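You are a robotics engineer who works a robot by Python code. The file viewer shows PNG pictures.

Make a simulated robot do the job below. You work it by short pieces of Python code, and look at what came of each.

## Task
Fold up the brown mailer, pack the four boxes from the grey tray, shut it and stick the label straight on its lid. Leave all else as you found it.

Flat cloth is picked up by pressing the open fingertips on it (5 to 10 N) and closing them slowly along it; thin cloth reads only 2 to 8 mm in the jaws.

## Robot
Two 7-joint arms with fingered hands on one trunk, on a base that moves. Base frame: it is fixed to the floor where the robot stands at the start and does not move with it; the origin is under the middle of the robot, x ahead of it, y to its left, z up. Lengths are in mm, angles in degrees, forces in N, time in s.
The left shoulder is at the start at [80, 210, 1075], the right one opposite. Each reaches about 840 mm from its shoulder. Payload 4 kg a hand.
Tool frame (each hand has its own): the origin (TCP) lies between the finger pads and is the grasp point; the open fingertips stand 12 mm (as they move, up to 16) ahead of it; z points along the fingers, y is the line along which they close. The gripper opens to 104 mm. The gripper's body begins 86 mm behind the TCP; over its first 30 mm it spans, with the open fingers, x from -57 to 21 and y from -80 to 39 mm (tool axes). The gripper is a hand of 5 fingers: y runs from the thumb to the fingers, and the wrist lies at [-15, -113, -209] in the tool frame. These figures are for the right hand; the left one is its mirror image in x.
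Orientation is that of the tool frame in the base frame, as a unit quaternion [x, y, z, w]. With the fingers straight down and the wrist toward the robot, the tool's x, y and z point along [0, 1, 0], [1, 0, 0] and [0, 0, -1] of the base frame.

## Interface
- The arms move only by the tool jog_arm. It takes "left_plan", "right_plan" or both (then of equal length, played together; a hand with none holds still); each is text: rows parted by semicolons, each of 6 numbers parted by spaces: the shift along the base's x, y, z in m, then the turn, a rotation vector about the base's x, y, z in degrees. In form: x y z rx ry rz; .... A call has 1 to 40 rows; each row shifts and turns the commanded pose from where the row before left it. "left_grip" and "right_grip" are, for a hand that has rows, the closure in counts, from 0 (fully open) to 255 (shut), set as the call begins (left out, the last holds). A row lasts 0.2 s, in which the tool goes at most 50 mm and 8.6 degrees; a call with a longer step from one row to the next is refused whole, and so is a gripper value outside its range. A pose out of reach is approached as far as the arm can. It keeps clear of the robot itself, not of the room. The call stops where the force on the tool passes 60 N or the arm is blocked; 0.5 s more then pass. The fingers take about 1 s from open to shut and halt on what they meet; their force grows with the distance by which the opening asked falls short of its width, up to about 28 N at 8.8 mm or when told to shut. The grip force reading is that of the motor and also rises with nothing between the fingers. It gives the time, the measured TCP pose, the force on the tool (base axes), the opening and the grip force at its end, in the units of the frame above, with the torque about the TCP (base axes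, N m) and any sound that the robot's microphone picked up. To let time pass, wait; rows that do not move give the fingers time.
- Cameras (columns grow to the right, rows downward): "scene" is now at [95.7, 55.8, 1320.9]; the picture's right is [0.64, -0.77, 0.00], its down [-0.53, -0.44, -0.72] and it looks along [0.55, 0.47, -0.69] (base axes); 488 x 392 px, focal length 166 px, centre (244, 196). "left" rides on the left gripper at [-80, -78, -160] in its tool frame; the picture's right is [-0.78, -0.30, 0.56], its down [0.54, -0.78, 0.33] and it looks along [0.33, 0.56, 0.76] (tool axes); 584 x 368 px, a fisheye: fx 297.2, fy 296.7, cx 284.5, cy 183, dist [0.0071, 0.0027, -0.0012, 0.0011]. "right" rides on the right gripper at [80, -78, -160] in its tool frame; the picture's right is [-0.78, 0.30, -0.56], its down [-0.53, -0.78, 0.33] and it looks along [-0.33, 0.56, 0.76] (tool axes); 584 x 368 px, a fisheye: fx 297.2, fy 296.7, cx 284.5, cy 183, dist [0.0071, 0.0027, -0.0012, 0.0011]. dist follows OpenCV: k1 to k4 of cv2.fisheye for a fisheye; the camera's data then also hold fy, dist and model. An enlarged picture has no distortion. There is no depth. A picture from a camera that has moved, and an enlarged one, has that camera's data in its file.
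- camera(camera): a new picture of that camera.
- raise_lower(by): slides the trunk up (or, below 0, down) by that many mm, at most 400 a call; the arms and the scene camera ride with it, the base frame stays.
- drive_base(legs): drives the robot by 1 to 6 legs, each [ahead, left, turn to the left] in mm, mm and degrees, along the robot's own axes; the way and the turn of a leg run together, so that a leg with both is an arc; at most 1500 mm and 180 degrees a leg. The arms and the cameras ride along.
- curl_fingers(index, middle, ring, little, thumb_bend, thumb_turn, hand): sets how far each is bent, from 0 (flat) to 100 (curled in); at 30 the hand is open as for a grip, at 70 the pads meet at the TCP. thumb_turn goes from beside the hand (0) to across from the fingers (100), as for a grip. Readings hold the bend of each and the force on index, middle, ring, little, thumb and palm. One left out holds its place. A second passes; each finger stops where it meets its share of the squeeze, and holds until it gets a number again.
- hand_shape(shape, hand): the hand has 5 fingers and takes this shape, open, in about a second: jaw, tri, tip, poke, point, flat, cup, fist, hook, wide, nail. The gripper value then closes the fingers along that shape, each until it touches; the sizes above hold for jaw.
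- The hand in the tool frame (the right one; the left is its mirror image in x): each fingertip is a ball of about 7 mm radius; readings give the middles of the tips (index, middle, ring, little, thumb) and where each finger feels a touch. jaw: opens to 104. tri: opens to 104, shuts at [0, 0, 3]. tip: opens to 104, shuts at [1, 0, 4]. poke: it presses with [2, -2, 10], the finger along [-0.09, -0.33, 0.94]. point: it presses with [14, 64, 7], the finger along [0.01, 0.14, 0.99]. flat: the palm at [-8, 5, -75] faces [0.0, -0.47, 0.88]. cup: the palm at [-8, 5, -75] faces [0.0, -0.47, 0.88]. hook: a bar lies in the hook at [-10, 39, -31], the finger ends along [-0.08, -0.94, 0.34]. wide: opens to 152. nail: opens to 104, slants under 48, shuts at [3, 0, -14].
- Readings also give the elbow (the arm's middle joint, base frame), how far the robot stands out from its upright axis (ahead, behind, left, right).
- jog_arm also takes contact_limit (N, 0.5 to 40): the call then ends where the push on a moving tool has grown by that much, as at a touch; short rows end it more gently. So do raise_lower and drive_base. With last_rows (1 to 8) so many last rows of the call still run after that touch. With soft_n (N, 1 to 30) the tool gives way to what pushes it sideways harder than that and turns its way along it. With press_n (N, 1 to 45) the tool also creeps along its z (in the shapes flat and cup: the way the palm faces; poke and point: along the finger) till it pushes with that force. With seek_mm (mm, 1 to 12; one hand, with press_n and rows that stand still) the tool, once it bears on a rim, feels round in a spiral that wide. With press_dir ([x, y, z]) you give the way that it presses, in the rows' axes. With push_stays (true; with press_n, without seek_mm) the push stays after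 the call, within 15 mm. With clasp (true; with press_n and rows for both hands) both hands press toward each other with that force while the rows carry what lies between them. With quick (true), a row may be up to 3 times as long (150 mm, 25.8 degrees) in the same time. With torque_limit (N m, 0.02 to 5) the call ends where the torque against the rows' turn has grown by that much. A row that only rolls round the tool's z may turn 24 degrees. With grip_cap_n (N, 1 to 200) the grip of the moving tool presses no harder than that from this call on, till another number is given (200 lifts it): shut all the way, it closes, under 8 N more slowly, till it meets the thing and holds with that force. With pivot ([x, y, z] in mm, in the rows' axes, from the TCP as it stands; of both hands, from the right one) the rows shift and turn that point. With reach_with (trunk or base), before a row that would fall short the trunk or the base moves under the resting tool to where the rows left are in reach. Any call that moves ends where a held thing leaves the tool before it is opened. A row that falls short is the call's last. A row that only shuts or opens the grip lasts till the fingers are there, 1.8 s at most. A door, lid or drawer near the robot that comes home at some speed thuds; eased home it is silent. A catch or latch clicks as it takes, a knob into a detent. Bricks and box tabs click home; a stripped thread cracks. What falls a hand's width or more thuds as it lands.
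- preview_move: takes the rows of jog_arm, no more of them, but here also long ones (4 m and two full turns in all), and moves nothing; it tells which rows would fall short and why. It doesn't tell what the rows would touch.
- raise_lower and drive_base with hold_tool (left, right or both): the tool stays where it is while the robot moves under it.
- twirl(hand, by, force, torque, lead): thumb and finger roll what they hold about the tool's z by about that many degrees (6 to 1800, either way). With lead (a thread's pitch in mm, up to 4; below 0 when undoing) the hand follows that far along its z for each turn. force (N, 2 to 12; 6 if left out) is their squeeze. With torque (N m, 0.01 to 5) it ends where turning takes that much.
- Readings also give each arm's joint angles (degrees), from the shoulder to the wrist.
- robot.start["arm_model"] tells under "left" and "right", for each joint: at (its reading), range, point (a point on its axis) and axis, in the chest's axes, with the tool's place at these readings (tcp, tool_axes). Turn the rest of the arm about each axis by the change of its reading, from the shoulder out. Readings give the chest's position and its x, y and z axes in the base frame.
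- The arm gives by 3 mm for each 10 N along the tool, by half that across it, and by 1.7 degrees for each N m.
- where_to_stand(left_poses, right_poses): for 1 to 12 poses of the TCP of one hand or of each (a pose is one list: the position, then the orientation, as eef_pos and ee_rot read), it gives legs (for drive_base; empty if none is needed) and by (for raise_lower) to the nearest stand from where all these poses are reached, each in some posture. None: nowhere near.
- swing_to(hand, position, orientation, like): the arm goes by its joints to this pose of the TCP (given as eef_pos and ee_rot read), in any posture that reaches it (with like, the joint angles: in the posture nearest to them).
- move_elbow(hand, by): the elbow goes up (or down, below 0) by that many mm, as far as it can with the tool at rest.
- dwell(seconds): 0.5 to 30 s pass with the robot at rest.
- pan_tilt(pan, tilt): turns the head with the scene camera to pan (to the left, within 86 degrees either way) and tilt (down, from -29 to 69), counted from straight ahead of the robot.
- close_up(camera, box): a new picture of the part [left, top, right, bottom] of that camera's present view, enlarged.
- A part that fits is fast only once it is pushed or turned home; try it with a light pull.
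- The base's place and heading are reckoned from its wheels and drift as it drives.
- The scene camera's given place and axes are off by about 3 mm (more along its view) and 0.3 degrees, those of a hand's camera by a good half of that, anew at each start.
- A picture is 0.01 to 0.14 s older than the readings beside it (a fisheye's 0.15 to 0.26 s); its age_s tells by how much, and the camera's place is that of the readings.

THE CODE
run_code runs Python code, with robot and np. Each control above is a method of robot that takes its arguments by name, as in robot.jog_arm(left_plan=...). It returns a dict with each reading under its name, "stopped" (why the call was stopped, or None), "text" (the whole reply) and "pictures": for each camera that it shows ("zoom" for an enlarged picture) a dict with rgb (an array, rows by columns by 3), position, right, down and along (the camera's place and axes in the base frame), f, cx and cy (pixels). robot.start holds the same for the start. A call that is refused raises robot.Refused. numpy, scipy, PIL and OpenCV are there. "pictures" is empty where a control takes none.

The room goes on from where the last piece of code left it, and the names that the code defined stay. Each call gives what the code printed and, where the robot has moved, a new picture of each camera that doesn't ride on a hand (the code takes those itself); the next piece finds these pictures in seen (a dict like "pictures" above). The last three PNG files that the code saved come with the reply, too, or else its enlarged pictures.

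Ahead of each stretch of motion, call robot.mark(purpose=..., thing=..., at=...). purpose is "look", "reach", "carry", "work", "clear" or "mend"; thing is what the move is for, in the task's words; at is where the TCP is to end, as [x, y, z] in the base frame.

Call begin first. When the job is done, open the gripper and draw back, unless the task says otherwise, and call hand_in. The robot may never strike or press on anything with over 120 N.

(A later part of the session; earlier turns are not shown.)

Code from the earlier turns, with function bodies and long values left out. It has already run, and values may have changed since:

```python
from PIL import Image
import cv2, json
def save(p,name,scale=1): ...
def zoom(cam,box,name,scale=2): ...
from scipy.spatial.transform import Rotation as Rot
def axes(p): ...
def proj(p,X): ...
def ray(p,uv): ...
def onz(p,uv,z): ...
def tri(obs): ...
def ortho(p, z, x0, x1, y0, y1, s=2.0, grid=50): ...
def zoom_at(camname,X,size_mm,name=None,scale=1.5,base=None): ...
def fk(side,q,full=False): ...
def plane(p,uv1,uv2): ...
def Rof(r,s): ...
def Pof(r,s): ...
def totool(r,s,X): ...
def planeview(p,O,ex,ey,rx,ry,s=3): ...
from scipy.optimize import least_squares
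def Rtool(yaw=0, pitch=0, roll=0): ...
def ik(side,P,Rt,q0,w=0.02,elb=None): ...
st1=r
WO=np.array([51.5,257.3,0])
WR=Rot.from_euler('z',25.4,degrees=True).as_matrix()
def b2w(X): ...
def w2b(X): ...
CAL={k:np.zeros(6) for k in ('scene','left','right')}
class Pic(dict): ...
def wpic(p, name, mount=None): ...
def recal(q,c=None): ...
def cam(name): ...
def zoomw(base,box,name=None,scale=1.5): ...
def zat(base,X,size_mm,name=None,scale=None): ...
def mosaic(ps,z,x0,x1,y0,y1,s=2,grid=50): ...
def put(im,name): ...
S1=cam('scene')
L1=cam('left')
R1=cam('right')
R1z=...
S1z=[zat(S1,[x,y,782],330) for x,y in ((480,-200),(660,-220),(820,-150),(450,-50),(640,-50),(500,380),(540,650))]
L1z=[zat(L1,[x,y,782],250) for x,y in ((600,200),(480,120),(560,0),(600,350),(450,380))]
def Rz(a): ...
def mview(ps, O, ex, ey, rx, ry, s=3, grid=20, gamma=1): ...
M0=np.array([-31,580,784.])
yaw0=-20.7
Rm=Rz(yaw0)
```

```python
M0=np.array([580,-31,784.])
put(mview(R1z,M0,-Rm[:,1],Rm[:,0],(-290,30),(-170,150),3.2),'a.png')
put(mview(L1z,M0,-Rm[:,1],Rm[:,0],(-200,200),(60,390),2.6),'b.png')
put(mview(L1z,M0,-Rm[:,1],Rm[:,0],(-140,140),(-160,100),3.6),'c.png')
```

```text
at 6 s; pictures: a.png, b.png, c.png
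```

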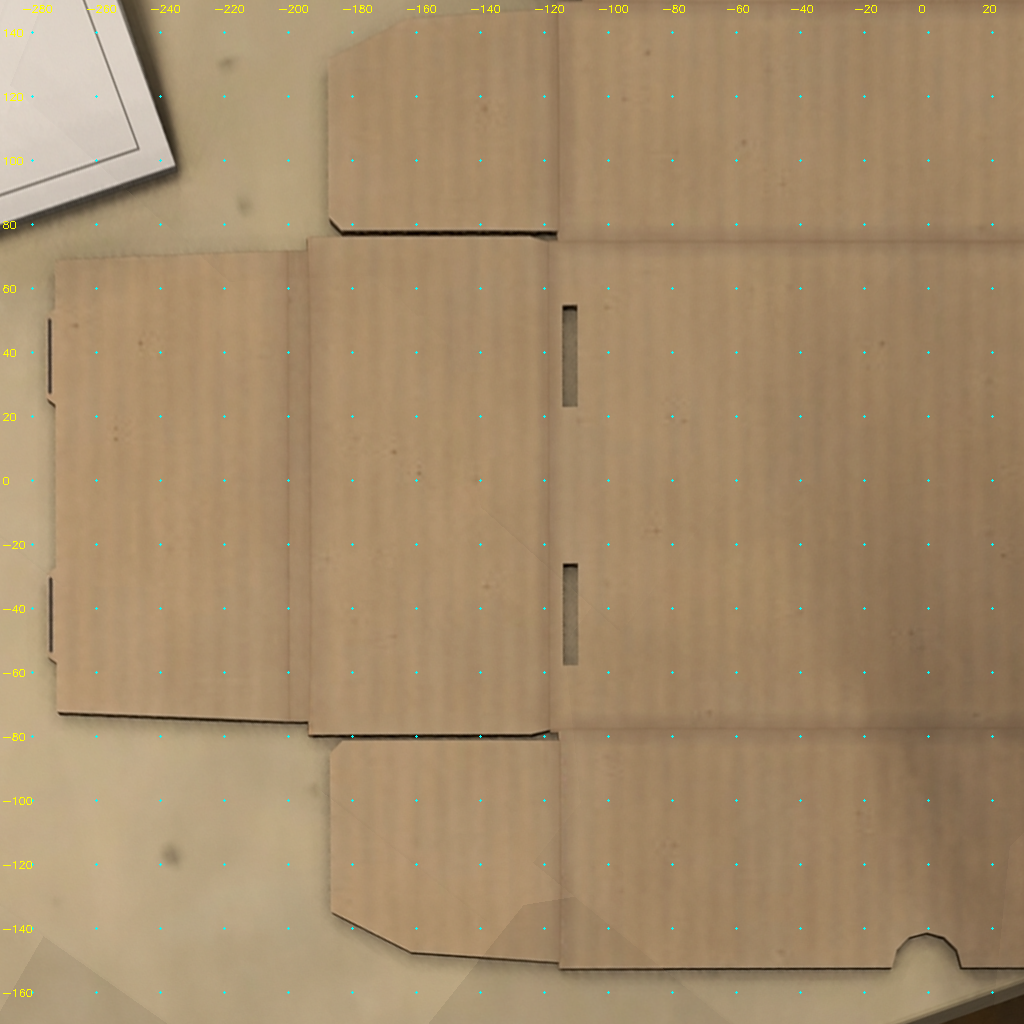

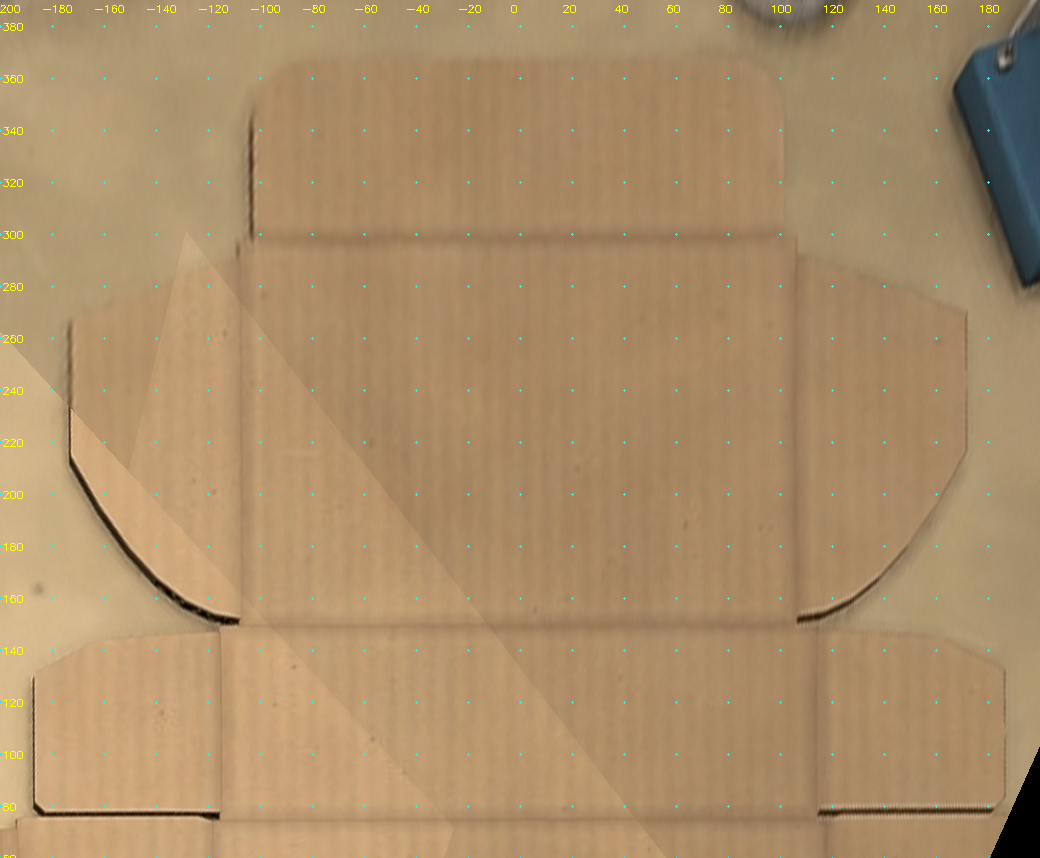

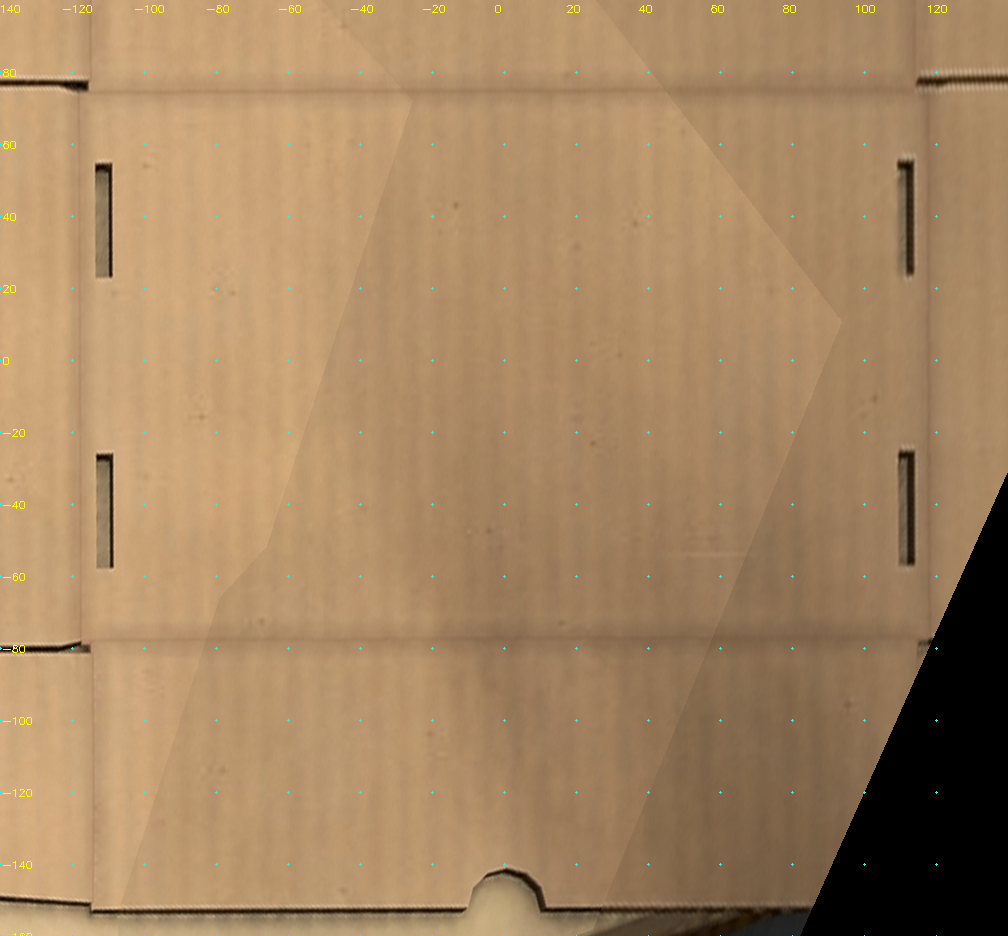

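```python
from scipy.spatial.transform import Slerp
ST={'r':st1}
def upd(r): ST['r']=r; return r
def pose(s,r=None):
    r=r or ST['r']; return b2w(r[s+'_eef_pos']), WR.T@Rot.from_quat(r[s+'_ee_rot']).as_matrix()
def tipsW(s,r=None):
    r=r or ST['r']; P,R=pose(s,r); return np.array(r[s+'_fingertips'])@R.T+P
def ypr(R):
    R0_=np.array([[0,1,0],[1,0,0],[0,0,-1.]]).T
    a=Rot.from_matrix(R@R0_.T).as_euler('ZXY',degrees=True); return np.array([a[0],-a[2],a[1]])
def rep(r,sides=('left','right')):
    print('t',r['time_s'],'stopped:',r['stopped'])
    for s in sides:
        P,R=pose(s,r)
        print(' ',s,'P',np.round(P,1),'ypr',np.round(ypr(R),1),'F',np.round(np.array(r[s+'_contact_force'])@WR,1),'T',np.round(np.array(r[s+'_torque'])@WR,2),'w',r[s+'_grip_width'],'ff',r[s+'_finger forces'],'q',np.round(r[s+'_joint angles']),'elb',np.round(b2w(r[s+'_elbow'])))
    known=set(st1.keys())
    for k in r:
        if k not in known: print('  ',k,':',r[k])
    for line in r['text'].split('\n'):
        if line.split(':')[0] not in r: print('  >',line)
def interp(way,n=None,step=35,astep=6.5,ease=True,smooth=0):
    # way: list of (P,R), first = start. Returns n poses after the start
    Ps=np.array([w[0] for w in way],float); Rs=Rot.from_matrix([w[1] for w in way])
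    seg=[max(np.linalg.norm(Ps[i+1]-Ps[i])/step,np.degrees((Rs[i+1]*Rs[i].inv()).magnitude())/astep,1e-6) for i in range(len(way)-1)]
    T=np.r_[0,np.cumsum(seg)]
    if n is None: n=int(np.ceil(T[-1]*(1.25 if ease else 1)))+(1 if ease else 0)
    t=np.arange(1,n+1)/n
    if ease:
        a=0.2; t=np.where(t<a,t*t/(2*a),np.where(t>1-a,1-a-(1-t)**2/(2*a),t-a/2))/(1-a)
    t=np.clip(t,0,1)*T[-1]
    if smooth and len(way)>2:
        from scipy.interpolate import PchipInterpolator
        P=PchipInterpolator(T,Ps)(t)
    else: P=np.stack([np.interp(t,T,Ps[:,k]) for k in range(3)],1)
    R=Slerp(T,Rs)(t).as_matrix()
    return list(zip(P,R))
def rows(start,seq):
    out=[];P,R=start
    for P2,R2 in seq:
        d=WR@(P2-P)/1000; rv=WR@np.degrees(Rot.from_matrix(R2@R.T).as_rotvec())
        out.append(' '.join('%.5f'%v for v in d)+' '+' '.join('%.3f'%v for v in rv)); P,R=P2,R2
    return '; '.join(out)
def plan(left=None,right=None,n=None,tail=0,**k):
    ways={s:[pose(s)]+list(w) for s,w in (('left',left),('right',right)) if w is not None}
    if n is None: n=max(len(interp(w,**k)) for w in ways.values())
    seqs={s:interp(w,n=n,**k) for s,w in ways.items()}
    for s in seqs: seqs[s]+= [seqs[s][-1]]*tail
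    return {s+'_plan':rows(ways[s][0],seqs[s]) for s in ways},seqs
def prev(pl):
    r=robot.preview_move(**pl); print(r['text'][:900])
def jog(pl,quiet=False,**k):
    r=upd(robot.jog_arm(**pl,**k))
    if not quiet: rep(r,[s for s in ('left','right') if s+'_plan' in pl])
    return r
def mark(purpose,thing,at): robot.mark(purpose=purpose,thing=thing,at=[float(round(v,1)) for v in w2b(at)])
BOX={'c':np.array([579.1,-30.6,784.]),'yaw':-20.6}
def m2w(m,B=None):
    B=B or BOX; return np.asarray(m,float)@Rz(B['yaw']).T+B['c']
def w2m(X,B=None):
    B=B or BOX; return (np.asarray(X,float)-B['c'])@Rz(B['yaw'])
Rr=Rtool(49.4); Pr=m2w([-42,-45,28])
Rl=Rtool(-50,6); Pl=np.array([500,300,930.])
pl,seqs=plan(left=[(Pl,Rl)],right=[(Pr+[0,0,60],Rr),(Pr,Rr)],smooth=1)
print(len(seqs['left'])); prev(pl)
```

```text
14
every row is in reach
left fingertips at the last pose, as now bent (base frame): [[425.0, 712.0, 936.0], [433.0, 727.0, 935.0], [441.0, 742.0, 939.0], [443.0, 758.0, 958.0], [322.0, 766.0, 925.0]]
right fingertips at the last pose, as now bent (base frame): [[558.0, 486.0, 809.0], [574.0, 482.0, 808.0], [591.0, 478.0, 812.0], [605.0, 472.0, 831.0], [533.0, 371.0, 810.0]]
at 6 s; pictures: scene
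```

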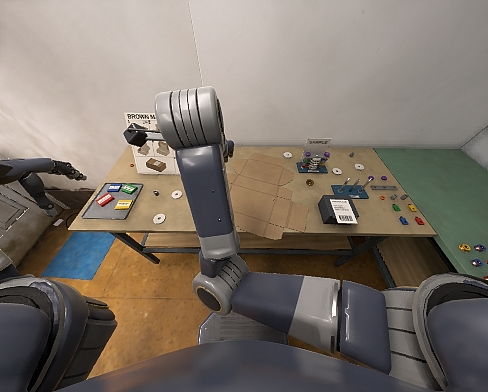

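```python
mark('reach','brown mailer',m2w([-42,-45,10]))
r=jog(pl)
R2=cam('right'); st2=r
R2z=[zat(R2,m2w([u,v,0]),200) for u,v in ((40,-110),(-40,-110),(120,-150),(-100,100),(-140,0),(40,110))]
P,R=pose('right')
pl,_=plan(right=[(P+[0,0,-30],R)],n=10,ease=False)
r=jog(pl,contact_limit=4)
print(tipsW('right'))
print(r['text'])
```

```text
t 9.6 stopped: None
  left P [499.1 298.7 933. ] ypr [-49.9   6.    0.1] F [-0.4 -0.3  0. ] T [-0.   -0.01 -0.01] w 103.7 ff [0.1, 0.0, 0.1, 0.0, 0.0, 0.0] q [ 63.  47. -49.  89.  72. -89. -46.] elb [161. 405. 981.]
  right P [521.4 -61.1 811.7] ypr [49.1 -0.1 -0.1] F [ 0.6  0.4 -0.6] T [ 0.01 -0.04  0.01] w 103.9 ff [0.0, 0.0, 0.0, 0.0, 0.1, 0.1] q [-49.  36.  62.  84.   1. -84. -63.] elb [180. -67. 947.]
   left joints allow a turn about the tool's z of : [140.0, -110.0]
   right joints allow a turn about the tool's z of : [190.0, -120.0]
t 11.8 stopped: stopped in row 9 (right hand): the force on the tool changed by as much as was asked; the commanded pose now lies on the row's line, as far along as the tool got
  right P [521.7 -60.  793.2] ypr [49.1  0.3 -0.2] F [-1.3 -0.2  1.4] T [ 0.02 -0.03 -0.04] w 103.2 ff [0.0, 1.5, 0.1, 0.1, 0.0, 0.1] q [-49.  35.  64.  82.   2. -81. -64.] elb [174. -71. 945.]
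   right_touch : [None, [-7.6, 61.1, 11.8], None, None, None]
   right joints allow a turn about the tool's z of : [190.0, -110.0]
   stopped in row 9 (right hand) : the force on the tool changed by as much as was asked; the commanded pose now lies on the row's line, as far along as the tool got
[[ 555.732  -12.173  791.344]
 [ 568.651  -22.166  789.304]
 [ 581.708  -33.643  794.063]
 [ 591.598  -45.498  812.204]
 [ 483.802 -104.79   790.838]]
time_s: 11.8
left_eef_pos: [374.1, 741.2, 933.0]
left_ee_rot: [0.84, 0.54, 0.029, 0.044]
left_contact_force: [0.7, -0.1, -0.6]
left_torque: [0.01, 0.0, 0.0]
left_grip_width: 103.7
left_grip_force: 0.1
left_shape: jaw
left_bend: [30.0, 30.0, 30.0, 30.0, 30.0, 97.0]
left_finger forces: [0.1, 0.0, 0.0, 0.0, 0.1, 0.0]
left_fingertips: [[-6.1, 58.5, 3.2], [10.6, 59.9, 3.4], [28.4, 60.4, -0.6], [43.0, 57.3, -19.0], [0.1, -59.0, 1.4]]
left_joint angles: [62.8, 46.9, -49.4, 88.7, 72.1, -88.8, -46.0]
left_elbow: [23.4, 692.3, 980.7]
right_eef_pos: [548.5, 426.9, 793.2]
right_ee_rot: [0.135, 0.991, 0.002, 0.002]
right_contact_force: [-1.1, -0.7, 1.4]
right_torque: [0.03, -0.02, -0.04]
right_grip_width: 103.2
right_grip_force: 0.1
right_shape: jaw
right_bend: [30.0, 30.0, 30.0, 30.0, 30.0, 97.0]
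right_finger forces: [0.0, 1.5, 0.1, 0.1, 0.0, 0.1]
right_fingertips: [[5.6, 58.4, 2.1], [-10.7, 59.3, 4.2], [-28.1, 59.2, -0.5], [-43.4, 56.8, -18.6], [-0.7, -58.7, 2.1]]
right_touch: [-, [-7.6, 61.1, 11.8], -, -, -]
right_joint angles: [-49.3, 35.4, 64.0, 82.2, 1.6, -81.1, -64.2]
right_elbow: [239.3, 267.9, 945.4]
right joints allow a turn about the tool's z of: [190.0, -110.0]
trunk travel left (down, up): [-570.0, 270.0]
robot x, y, heading: [51.5, 257.3, 25.4]
stands out: [603.0, 270.0, 470.0, 300.0]
chest position: [52.0, 260.8, 1195.2]
chest axes: [[0.9034, 0.4288, -0.0021], [-0.4288, 0.9034, -0.0012], [0.0014, 0.002, 1.0]]
head pan, tilt: [-0.1, 52.0]
stopped in row 9 (right hand): the force on the tool changed by as much as was asked; the commanded pose now lies on the row's line, as far along as the tool got
at 12 s; pictures: scene, 062_zoom.png, 063_zoom.png, 064_zoom.png
```

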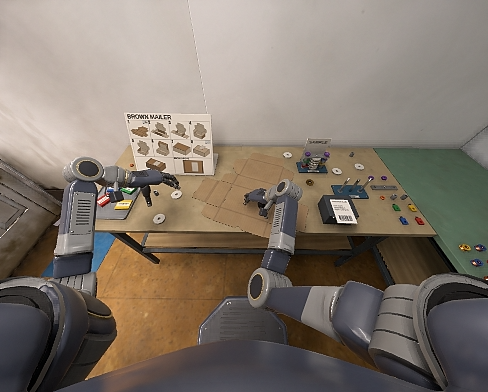

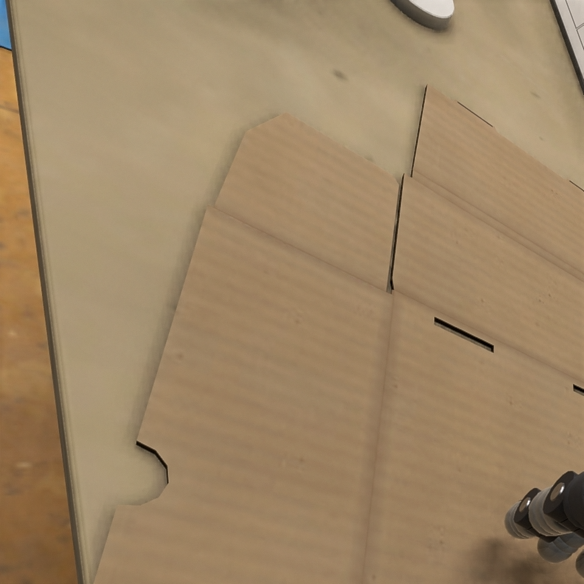

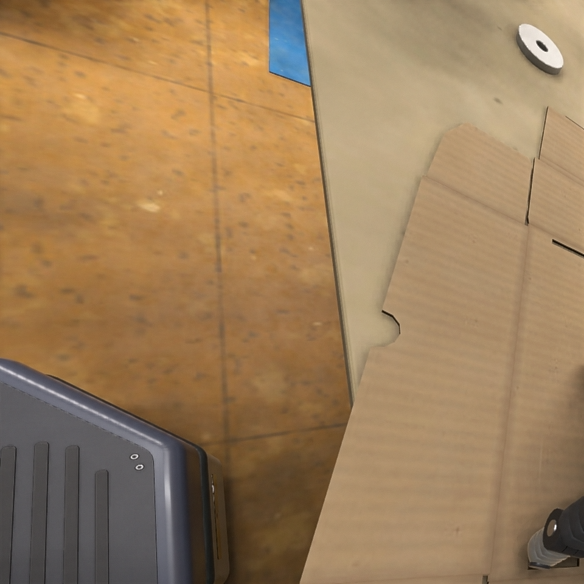

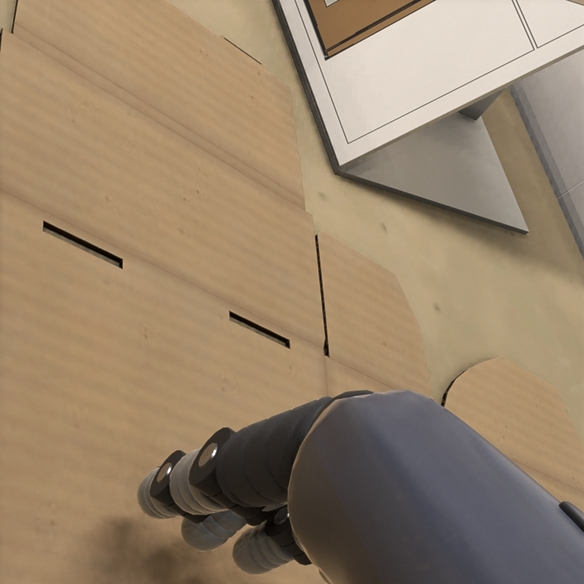

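```python
BOX['c'][2]=782
mark('carry','brown mailer',[420,-72,792])
Z='0 0 0 0 0 0'
def still(n): return '; '.join([Z]*n)
r=jog({'right_plan':still(3)},press_n=10,press_dir=[0,0,-1]); print(r.get('right_touch'))
P,R=pose('right'); print(w2m(tipsW('right')))
pl,_=plan(right=[(np.array([419.8,-72.2,P[2]]),Rz(19.55)@R)],n=12)
r=jog(pl,press_n=10,press_dir=[0,0,-1],push_stays=True)
S3=cam('scene'); S3z=[zat(S3,[x,y,782],380) for x,y in ((450,120),(450,-160),(680,100),(680,-150))]
put(mosaic(S3z+[S3],782,280,880,-380,340,1.5),'a.png')
L3=cam('left'); L3z=[zat(L3,[x,y,782],220) for x,y in ((420,120),(520,120),(430,0),(620,100),(400,-100))]
put(mosaic(L3z+[L3],782,280,880,-380,340,1.5),'b.png')
```

```text
t 12.8 stopped: None
  right P [523.  -59.1 794.1] ypr [49.7  1.1 -0.1] F [-2.  -1.5  9.2] T [ 0.33 -0.39  0.02] w 103.3 ff [0.0, 9.2, 0.1, 0.1, 0.3, 0.0] q [-49.  35.  64.  82.   3. -81. -65.] elb [174. -72. 943.]
   left_mean force : [-0.08, 0.25, -0.12]
   right_mean force : [-1.09, -1.15, 6.58]
   right_touch : [None, [-8.9, 60.6, 10.8], None, None, [-0.6, -60.7, 8.5]]
   right joints allow a turn about the tool's z of : [180.0, -110.0]
[None, [-8.9, 60.6, 10.8], None, None, [-0.6, -60.7, 8.5]]
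[[ -28.003   10.521   11.064]
 [ -12.888    4.375    9.878]
 [   3.966   -0.156   13.733]
 [  17.415   -7.887   31.811]
 [ -61.629 -101.803    8.923]]
t 15.8 stopped: None
  right P [423.5 -72.1 793.1] ypr [68.5  1.6 -0.3] F [ 3.5 -1.4 10.6] T [ 0.52 -0.35 -0.24] w 97.9 ff [0.0, 10.7, 0.1, 0.1, 0.7, 0.0] q [-58.  19.  66.  97.  20. -95. -74.] elb [ 114. -125.  909.]
   right_still pressing with : 10
   right_touch : [None, [-7.8, 60.9, 12.1], None, None, [0.5, -60.3, 9.9]]
   right joints allow a turn about the tool's z of : [250.0, -40.0]
at 18 s; pictures: scene, a.png, b.png
```

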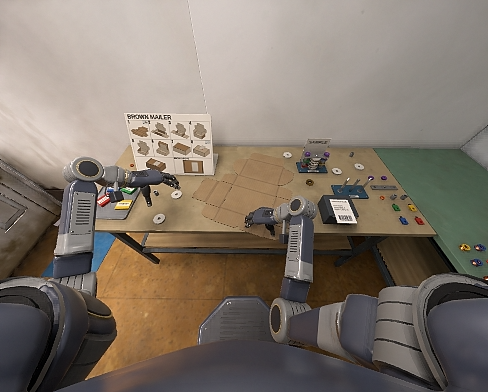

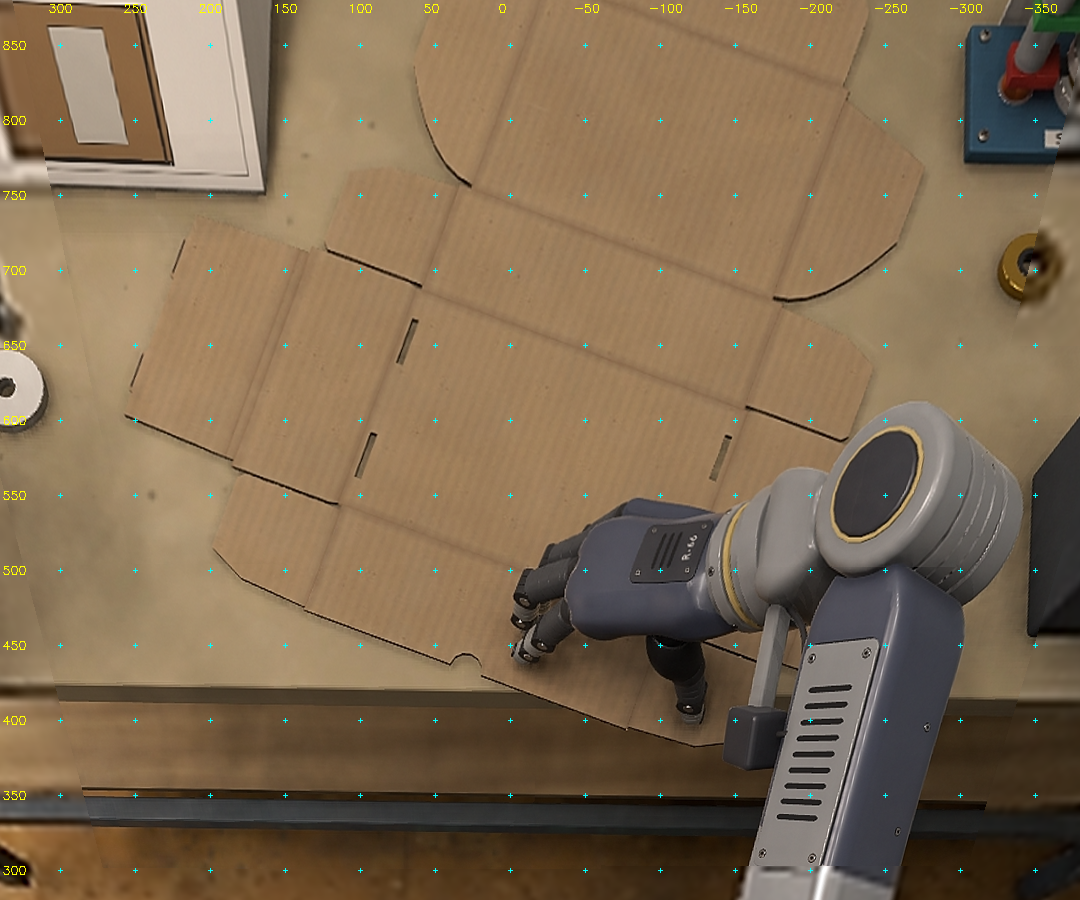

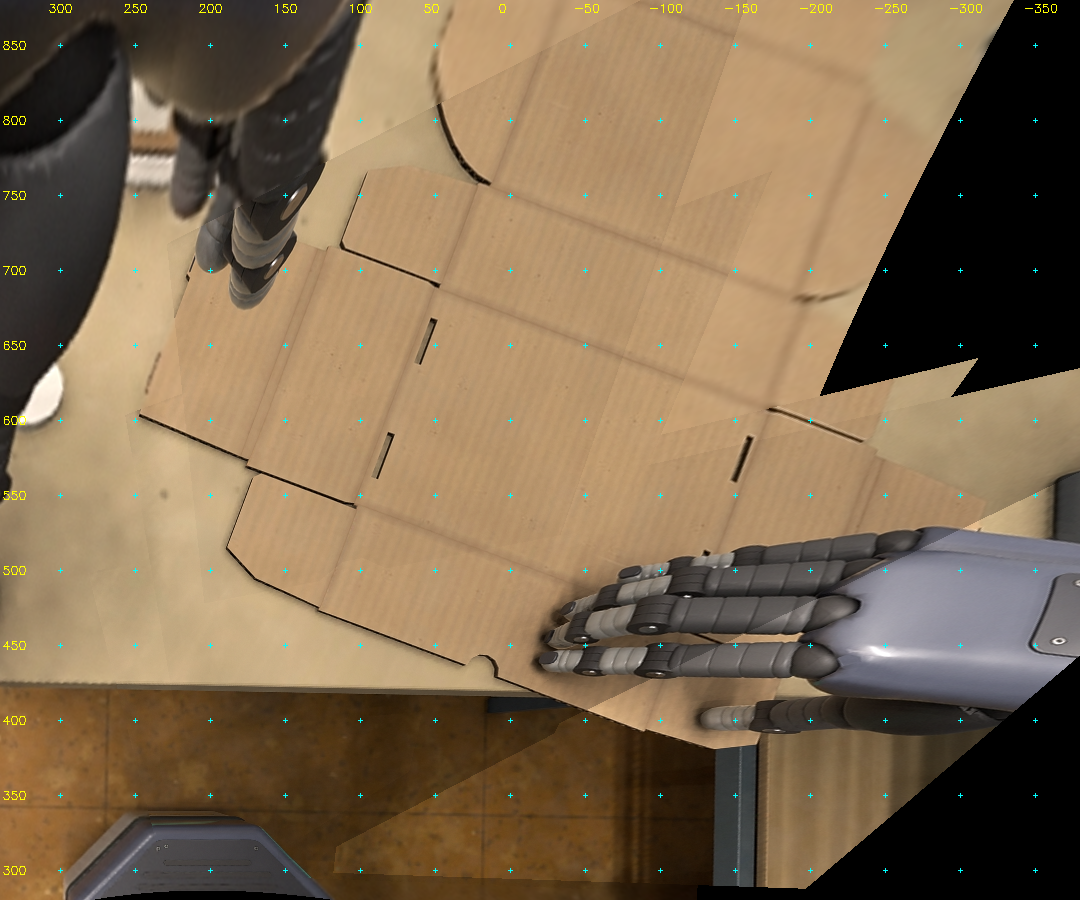

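```python
# flat outline of the blank: polygons (u,v), left half mirrored
def mirror(poly): return [(u,-v) for u,v in poly][::-1]
dust=[(152.5,107),(154,117),(159,128),(168,140),(181,151.5),(198,162.5),(216,172),(270,172),(294,107)]
PAN={'base':[(-76,-118),(76,-118),(76,118),(-76,118)],
 'front':[(-76,-114.7),(-76,114.7),(-150.5,114.7),(-150.5,11),(-143,7),(-140,0),(-143,-7),(-150.5,-11),(-150.5,-114.7)],
 'back':[(76,-114.7),(150.5,-114.7),(150.5,114.7),(76,114.7)],
 'lid':[(150.5,-107),(299.5,-107),(299.5,107),(150.5,107)],
 'tuck':[(299.5,-102.5),(349,-102.5),(363,-96.5),(369,-82.5),(369,82.5),(363,96.5),(349,102.5),(299.5,102.5)],
 'dustL':dust,
 'earFL':[(-79.5,114.7),(-79.5,182.5),(-83.5,186.2),(-133,186.2),(-146,161),(-149,114.7)],
 'earBL':[(79.5,114.7),(149,114.7),(146,161),(133,186.2),(83.5,186.2),(79.5,182.5)],
 'outL':[(-78,118),(78,118),(78,193),(-78,193)],
 'spL':[(-73.5,193),(73.5,193),(73.5,199.3),(-73.5,199.3)],
 'inL':[(-73.5,199.3),(73.5,199.3),(70.5,272.3),(-70.5,272.3)]}
for k in list(PAN):
    if k.endswith('L'): PAN[k[:-1]+'R']=mirror(PAN[k])
# edges: (p0,p1,outward normal sign chosen by an inside point)
E=[((-150.5,15),(-150.5,110),(-100,50)),((-136,180),(-144,165),(-110,150)),((-88,186.2),(-130,186.2),(-110,150)),((-146.3,157),(-148.7,119),(-110,150)),
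   ((-73.3,203),(-70.7,268),(0,230)),((73.3,203),(70.7,268),(0,230)),((-20,272.3),(20,272.3),(0,230)),((88,186.2),(130,186.2),(110,150)),((146.3,157),(147.8,135),(110,150)),
   ((220,172),(266,172),(240,150)),((272,166.6),(292,112.4),(240,150)),((369,5),(369,78),(340,50)),((304,102.5),(345,102.5),(340,50)),
   ((27,109),(53,109),(40,100)),((27,113.5),(53,113.5),(40,116)),((-27,109),(-53,109),(-40,100)),((-27,113.5),(-53,113.5),(-40,116)),
   ((24.5,110.5),(24.5,112),(10,111)),((56,110.5),(56,112),(66,111)),((-24.5,110.5),(-24.5,112),(-10,111)),((-56,110.5),(-56,112),(-66,111))]
SP=[]
for a,b,c in E:
    for sg in (1,-1):
        a2,b2,c2=[np.array([p[0],sg*p[1],0.]) for p in (a,b,c)]
        t=(b2-a2)/np.linalg.norm(b2-a2); nrm=np.array([t[1],-t[0],0]); nrm*=np.sign((a2-c2)@nrm)
        for f in np.linspace(0,1,max(2,int(np.linalg.norm(b2-a2)/8))): SP.append((a2+f*(b2-a2),nrm))
SPp=np.array([s[0] for s in SP]); SPn=np.array([s[1] for s in SP])
def edge_obs(p,B,rng=3.0):
    ts=np.arange(-rng-1,rng+1.01,0.2)
    X=m2w(SPp[:,None,:]+ts[None,:,None]*SPn[:,None,:],B); uv=np.nan_to_num(proj(p,X),nan=-99).astype(np.float32)
    h,w=p['rgb'].shape[:2]; ok=(uv[...,0].min(1)>2)&(uv[...,1].min(1)>2)&(uv[...,0].max(1)<w-2)&(uv[...,1].max(1)<h-2)
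    im=cv2.GaussianBlur(p['rgb'].astype(np.float32),(0,0),0.7)
    pr=cv2.remap(im,uv[...,0]-.5,uv[...,1]-.5,cv2.INTER_LINEAR)+1
    out=[]
    for i in np.where(ok)[0]:
        c=pr[i,:5].mean(0); ft=(pr[i,:,0]-pr[i,:,1])/(pr[i,:,0]+pr[i,:,1]); f0=ft[:5].mean()
        if not(0.085<f0<0.17 and c[0]>90 and c[2]/c[0]>0.5): continue
        d=np.maximum((f0-ft)/0.025,(1-pr[i].sum(1)/c.sum())/0.25)
        j=np.argmax(d>1)
        if d[j]>1 and j>5 and d[j:j+8].max()>1.4:
            f=(1-d[j-1])/(d[j]-d[j-1]); out.append((i,uv[i,j-1]+f*(uv[i,j]-uv[i,j-1])))
    return out
def edge_res(p,B,obs):
    idx=[o[0] for o in obs]; uv=np.array([o[1] for o in obs])
    d=np.c_[(uv[:,0]-p['cx'])/p['f'],(uv[:,1]-p['cy'])/p['f'],np.ones(len(uv))]@axes(p)
    X=p['position']+d*((B['c'][2]-p['position'][2])/d[:,2])[:,None]
    return ((w2m(X,B)-SPp[idx])*SPn[idx]).sum(1)
def fit_flat(ps,B,rngs=(10,5,3)):
    B={'c':B['c'].copy(),'yaw':B['yaw']}
    for rg in rngs:
        O=[(p,edge_obs(p,B,rg)) for p in ps if p.get('dist') is None]; O=[o for o in O if len(o[1])]
        def f(x): 
            b={'c':B['c']+[x[0],x[1],0],'yaw':B['yaw']+x[2]}; return np.concatenate([edge_res(p,b,o) for p,o in O])
        s=least_squares(f,np.zeros(3),loss='cauchy',f_scale=1.0)
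        B={'c':B['c']+[s.x[0],s.x[1],0],'yaw':B['yaw']+s.x[2]}
    return B,len(s.fun),np.median(np.abs(s.fun))
sets={'S1':S1z,'L1':L1z,'R1':R1z,'R2':R2z,'S3':S3z,'L3':L3z}
FB={}
for k,ps in sets.items():
    B0={'c':BOX['c']+([-3,9,0] if k[0]=='S' else [0,0,0]),'yaw':BOX['yaw']}
    FB[k],n,m=fit_flat(ps,B0); print(k,FB[k],n,m)
```

```text
S1 {'c': array([576.742, -22.177, 782.   ]), 'yaw': np.float64(-20.3197716963371)} 107 0.23737347706359366
L1 {'c': array([579.204, -32.224, 782.   ]), 'yaw': np.float64(-20.621496981181483)} 149 0.40119108903630263
R1 {'c': array([579.221, -30.648, 782.   ]), 'yaw': np.float64(-20.62858886914996)} 150 0.42717692942078855
R2 {'c': array([578.59 , -30.142, 782.   ]), 'yaw': np.float64(-20.712874528467456)} 107 0.3856202975827898
S3 {'c': array([575.579, -22.035, 782.   ]), 'yaw': np.float64(-20.38621588093359)} 100 0.25072147264400396
L3 {'c': array([574.085, -33.651, 782.   ]), 'yaw': np.float64(-20.600897119868918)} 194 0.2456123061053038
at 18 s; pictures: none, as the robot has not moved
```

```python
SHOTS=[]   # (key, pictures, obs, group)
for k,ps in sets.items():
    O=[(p,edge_obs(p,FB[k],2.5)) for p in ps]; SHOTS.append((k,[o for o in O if len(o[1])],'A' if k[1] in '12' else 'A2'))
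GRP={'A':[579,-31,-20.6],'A2':[579,-31,-20.6]}
def bundle():
    names=['scene','left','right']; gs=list(GRP)
    def unpack(x):
        cal={n:x[6*i:6*i+6] for i,n in enumerate(names)}; z=x[18]
        G={g:x[19+3*i:22+3*i] for i,g in enumerate(gs)}; sh=x[19+3*len(gs):].reshape(-1,6)
        return cal,z,G,sh
    def f(x):
        cal,z,G,sh=unpack(x); out=[]
        for (k,O,g),e in zip(SHOTS,sh):
            B={'c':np.array([G[g][0],G[g][1],z]),'yaw':G[g][2]}; rr=[]
            for p,o in O:
                q=recal(Pic(p),cal[p['name']]+e); rr.append(edge_res(q,B,o))
            rr=np.concatenate(rr); rr=np.sign(rr)*np.sqrt(np.log1p((rr/0.6)**2)); out.append(rr*0.6)
            out.append(e/np.array([.8,.8,.8,.12,.12,.12]))
        out+= [cal['scene']/np.array([3,3,5,.3,.3,.3]),cal['left']/np.array([1.7,1.7,2.5,.17,.17,.17]),cal['right']/np.array([1.7,1.7,2.5,.17,.17,.17]),[(z-782)/0.7],(G['A']-G['A2'])/np.array([1.5,1,.2])]
        return np.concatenate(out)
    x0=np.r_[np.concatenate([CAL[n] for n in names]),782,np.concatenate([GRP[g] for g in gs]),np.zeros(6*len(SHOTS))]
    s=least_squares(f,x0); return unpack(s.x)
cal,z,G,sh=bundle(); print(cal,z,G); print(sh)
```

```text
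{'scene': array([3.196, 0.017, 1.869, 0.   , 0.272, 0.066]), 'left': array([-0.155,  1.416,  2.083, -0.069,  0.03 ,  0.031]), 'right': array([-0.997, -0.644,  0.308, -0.099, -0.079, -0.11 ])} 782.2926105771766 {'A': array([577.038, -29.343, -20.526]), 'A2': array([575.264, -29.748, -20.471])}
[[ 0.142  0.038  0.007  0.015  0.023  0.025]
 [ 0.378  0.006 -0.034  0.015  0.04   0.037]
 [-0.124  0.355  0.414 -0.071 -0.041 -0.021]
 [-0.097 -0.497 -0.382  0.022  0.002 -0.034]
 [ 0.086 -0.037  0.041 -0.015  0.02  -0.015]
 [-0.412  0.308  0.247 -0.05  -0.025 -0.022]]
at 18 s; pictures: none, as the robot has not moved
```

```python
for k in CAL: CAL[k]=cal[k].copy()
for ps in sets.values():
    for p in ps: recal(p)
for p in (S1,L1,R1,S3,L3,R2): recal(p)
BOX={'c':np.array([576,-29.5,782.]),'yaw':-20.5}
TZ=780.4
def tool_at(X,R,pt): return (np.array(X,float)-R@np.array(pt,float),R)
MID={'right':np.array([-10.7,59.3,4.0]),'left':np.array([10.7,59.5,3.6])}
Rl=Rtool(-8,-6); Rr=Rtool(-15,-6)
gl=tool_at(m2w([85,218,17]),Rl,MID['left']); gr=tool_at(m2w([85,-222,17]),Rr,MID['right'])
P,R=pose('right')
pl,seqs=plan(left=[(gl[0]+[-25,10,45],Rl),gl],right=[(P+[0,0,30],R),(gr[0]+[-10,10,35],Rr),gr],smooth=1)
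print(len(seqs['left'])); prev(pl)
mark('reach','brown mailer',gl[0])
r=jog(pl)
print(w2m(tipsW('left'))); print(w2m(tipsW('right')))
S4=cam('scene'); L4=cam('left'); R4=cam('right')
a=zat(L4,m2w([80,218,0]),160,'a.png',1.2); b=zat(R4,m2w([80,-222,0]),160,'b.png',1.2)
```

```text
20
every row is in reach
left fingertips at the last pose, as now bent (base frame): [[654.0, 686.0, 801.0], [650.0, 703.0, 800.0], [646.0, 720.0, 803.0], [640.0, 734.0, 823.0], [541.0, 657.0, 814.0]]
right fingertips at the last pose, as now bent (base frame): [[680.0, 278.0, 794.0], [683.0, 261.0, 792.0], [688.0, 245.0, 796.0], [691.0, 230.0, 815.0], [568.0, 250.0, 810.0]]
t 22.8 stopped: None
  left P [674.2 144.4 811.1] ypr [-8.1 -6.2 -0.1] F [ 0.  -0.1 -0.3] T [ 0.02 -0.02 -0.03] w 103.7 ff [0.1, 0.1, 0.0, 0.0, 0.0, 0.0] q [ 16.  56. -53.  49.  34. -60.  15.] elb [ 307.  292. 1020.]
  right P [ 520.  -244.5  803.4] ypr [-14.4  -7.6   0.2] F [-0.2 -0.4  0.1] T [-0.    0.02  0.02] w 97.6 ff [0.0, 0.0, 0.0, 0.0, 0.0, 0.0] q [-43.  35.  70.  91. -25. -74. -17.] elb [189. -81. 944.]
   left joints allow a turn about the tool's z of : [50.0, -70.0]
   right joints allow a turn about the tool's z of : [140.0, -150.0]
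[[ 88.873 203.661  19.645]
 [ 86.632 220.266  19.258]
 [ 83.72  237.859  23.141]
 [ 79.503 251.924  41.735]
 [-26.379 184.75   34.049]]
[[  79.52  -209.284   11.587]
 [  82.025 -225.503    9.798]
 [  84.211 -242.686   13.914]
 [  85.859 -257.975   32.107]
 [ -35.188 -227.368   28.514]]
at 23 s; pictures: scene, a.png, b.png
```

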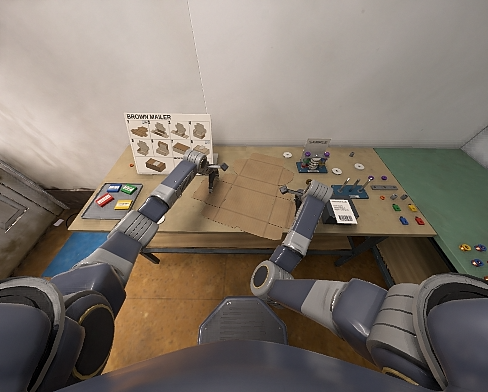

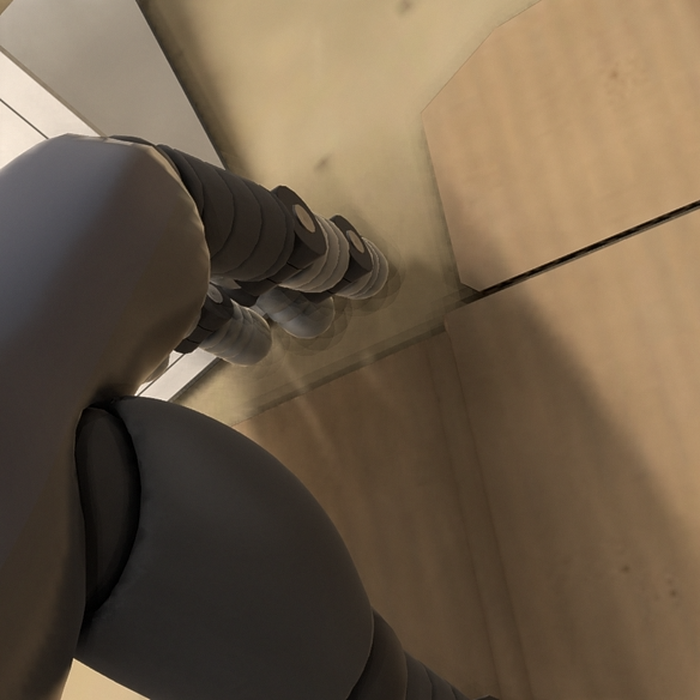

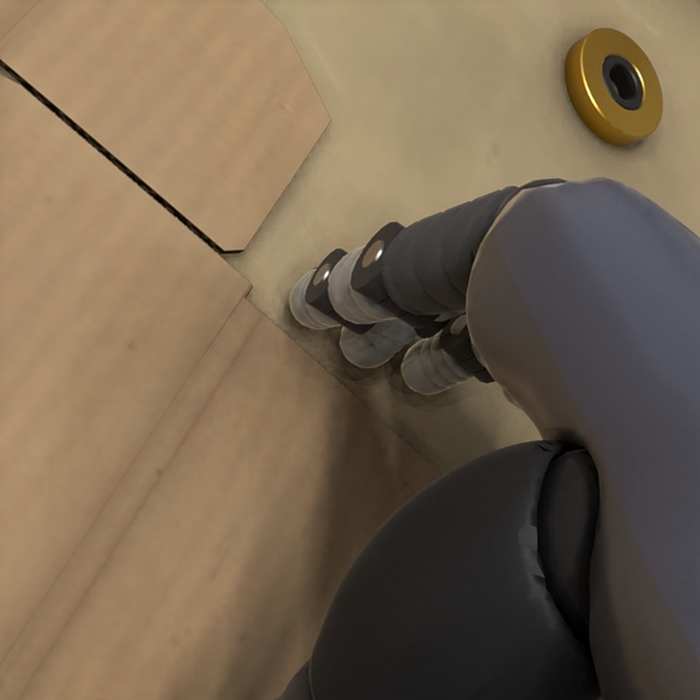

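```python
import re
def cmdpose(s):
    t=robot.preview_move(**{s+'_plan':Z})['text']
    m=re.search(s+r' fingertips at the last pose.*?: (\[\[.*?\]\])',t); X=b2w(np.array(json.loads(m.group(1))))
    A=np.array(ST['r'][s+'_fingertips']); R=Rot.align_vectors(X-X.mean(0),A-A.mean(0))[0].as_matrix()
    return X.mean(0)-R@A.mean(0),R
for s in ('left','right'):
    P,R=cmdpose(s); print(s,P,ypr(R),pose(s)[0],ypr(pose(s)[1]))
def rel(left=None,right=None,n=3,tail=0):
    # straight relative shifts (W, mm)
    out={}
    for s,d in (('left',left),('right',right)):
        if d is not None:
            v=WR@np.array(d,float)/1000/n; out[s+'_plan']='; '.join(['%.5f %.5f %.5f 0 0 0'%tuple(v)]*n+[Z]*tail)
    return out
tl=tipsW('left')[1]; tr=tipsW('right')[1]
r=jog(rel(left=[0,0,TZ+7.3+1-tl[2]],right=[1.5,0,TZ+7.3+1-tr[2]],n=3))
r=jog({'left_plan':still(3),'right_plan':still(3)},press_n=3,press_dir=[0,0,-1])
print(w2m(tipsW('left'))); print(w2m(tipsW('right')))
# table edge
im=mosaic(S3z,TZ,400,440,-300,300,2,0).astype(float)
for c in (60,300,450,1000,1100): 
    g=im[:,c-10:c+10].mean((1,2)); j=np.argmin(np.diff(g)); print(300-c/2,440-(j+1)/2)
```

```text
left [671.842 143.117 809.59 ] [-7.721 -5.685 -0.715] [674.196 144.369 811.1  ] [-8.123 -6.17  -0.129]
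right [ 519.453 -242.326  803.736] [-14.368  -7.786  -0.406] [ 520.    -244.479  803.4  ] [-14.439  -7.632   0.244]
t 26.4 stopped: None
  left P [672.4 144.2 798. ] ypr [-8.1 -6.   0. ] F [ 1.1 -0.3  2.4] T [-0.02 -0.1   0.  ] w 103.7 ff [0.0, 1.9, 0.1, 0.0, 0.0, 0.1] q [ 15.  55. -53.  47.  34. -58.  15.] elb [ 304.  290. 1014.]
  right P [ 519.7 -243.7  801. ] ypr [-14.4  -7.6   0.2] F [-0.1 -0.5  0.5] T [ 0.01  0.05 -0.01] w 97.6 ff [0.0, 0.0, 0.1, 0.1, 0.1, 0.0] q [-43.  35.  70.  91. -25. -74. -17.] elb [189. -81. 944.]
   left_touch : [None, [9.1, 62.4, 11.1], None, None, None]
   left joints allow a turn about the tool's z of : [50.0, -70.0]
   right joints allow a turn about the tool's z of : [140.0, -140.0]
t 27.4 stopped: None
  left P [672.4 144.5 797.7] ypr [-8.1 -5.8 -0.3] F [-0.6 -0.1  3.2] T [ 0.02 -0.22  0.  ] w 103.5 ff [0.0, 3.3, 0.0, 0.0, 0.0, 0.0] q [ 15.  55. -53.  47.  33. -58.  15.] elb [ 304.  290. 1014.]
  right P [ 521.6 -243.1  799.6] ypr [-14.4  -7.1   0.2] F [-0.5  0.3  4.1] T [-0.09 -0.2   0.  ] w 97.5 ff [0.0, 4.0, 0.0, 0.0, 0.0, 0.0] q [-43.  35.  70.  90. -25. -73. -16.] elb [188. -82. 943.]
   left_mean force : [-0.09, -0.18, 2.77]
   left_touch : [None, [10.3, 62.3, 10.6], None, None, None]
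   right_mean force : [-0.37, -0.14, 1.82]
   right_touch : [None, [-8.8, 61.1, 12.4], None, None, None]
   left joints allow a turn about the tool's z of : [50.0, -70.0]
   right joints allow a turn about the tool's z of : [140.0, -140.0]
[[ 87.184 203.108   6.651]
 [ 84.944 219.712   6.233]
 [ 82.002 237.309  10.078]
 [ 77.65  251.391  28.628]
 [-28.164 184.195  20.251]]
[[  80.659 -207.465    8.268]
 [  83.18  -223.683    6.499]
 [  85.332 -240.867   10.632]
 [  86.827 -256.157   28.837]
 [ -34.187 -225.555   24.222]]
270.0 424.5
150.0 422.5
75.0 422.0
-200.0 400.5
-250.0 424.5
at 27 s; pictures: scene
```

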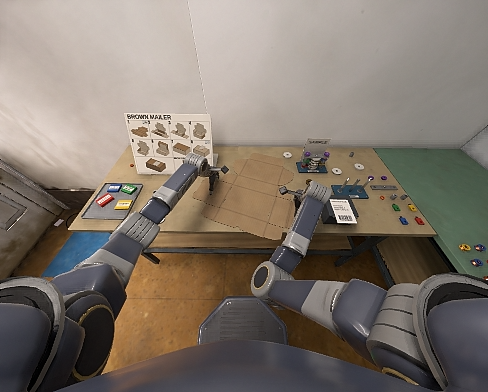

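```python
B0=dict(BOX); B1={'c':np.array([462,-28,782.]),'yaw':-1.0}
ways={}
for s,v,dy in (('left',219.7,7),('right',-223.7,12)):
    P,R=pose(s); tip=tipsW(s)[1]; pt=R.T@(tip-P); w=[]
    for f in np.linspace(0,1,6):
        B={'c':B0['c']+f*(B1['c']-B0['c']),'yaw':B0['yaw']+f*(B1['yaw']-B0['yaw'])}
        X=m2w([77.5,v,0],B); X[2]=tip[2]; w.append(tool_at(X,Rz(dy*f)@R,pt))
    ways[s]=w
n=16; t=np.arange(1,n+1)/n; a=0.25
t=np.where(t<a,t*t/(2*a),np.where(t>1-a,1-a-(1-t)**2/(2*a),t-a/2))/(1-a)
pl={}
for s in ways:
    w=ways[s]; T=np.linspace(0,1,6); Ps=np.array([x[0] for x in w]); sl=Slerp(T,Rot.from_matrix([x[1] for x in w]))
    P,R=pose(s)
    seq=[((P+w[0][0])/2,R),w[0]]+[(np.array([np.interp(f,T,Ps[:,k]) for k in range(3)]),sl(min(f,1)).as_matrix()) for f in t]
    pl[s+'_plan']=rows((P,R),seq)
mark('carry','brown mailer',ways['left'][-1][0])
r=jog(pl,press_n=3,press_dir=[0,0,-1])
S5=cam('scene'); S5z=[zat(S5,[x,y,782],380) for x,y in ((450,120),(450,-160),(680,100),(680,-150))]
put(mosaic(S5z+[S5],782,280,880,-380,340,1.5),'a.png')
print(fit_flat(S5z,B1))
```

```text
t 31.4 stopped: None
  left P [484.5 179.7 798. ] ypr [-1.  -5.6 -0.2] F [ 1.5 -1.1  3.2] T [-0.   -0.21 -0.04] w 104.0 ff [0.4, 3.5, 0.0, 0.0, 0.0, 0.0] q [ 48.  19. -63.  99.   9. -77.  17.] elb [127. 291. 910.]
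  right P [ 478.8 -240.8  798.1] ypr [-2.6 -7.   0.3] F [ 0.8 -0.5  3.4] T [-0.05 -0.23 -0.02] w 97.6 ff [0.0, 3.5, 0.0, 0.1, 0.0, 0.0] q [-48.  26.  73.  99. -12. -79. -27.] elb [ 147. -103.  920.]
   left_touch : [[-5.7, 57.3, 9.5], [10.0, 60.7, 11.5], None, None, None]
   right_touch : [None, [-9.5, 60.8, 11.5], None, None, None]
   left joints allow a turn about the tool's z of : [190.0, -80.0]
   right joints allow a turn about the tool's z of : [180.0, -80.0]
({'c': array([464.83 , -29.288, 782.   ]), 'yaw': np.float64(-0.9321891032261845)}, 100, np.float64(0.2012633697791273))
at 32 s; pictures: scene, a.png
```

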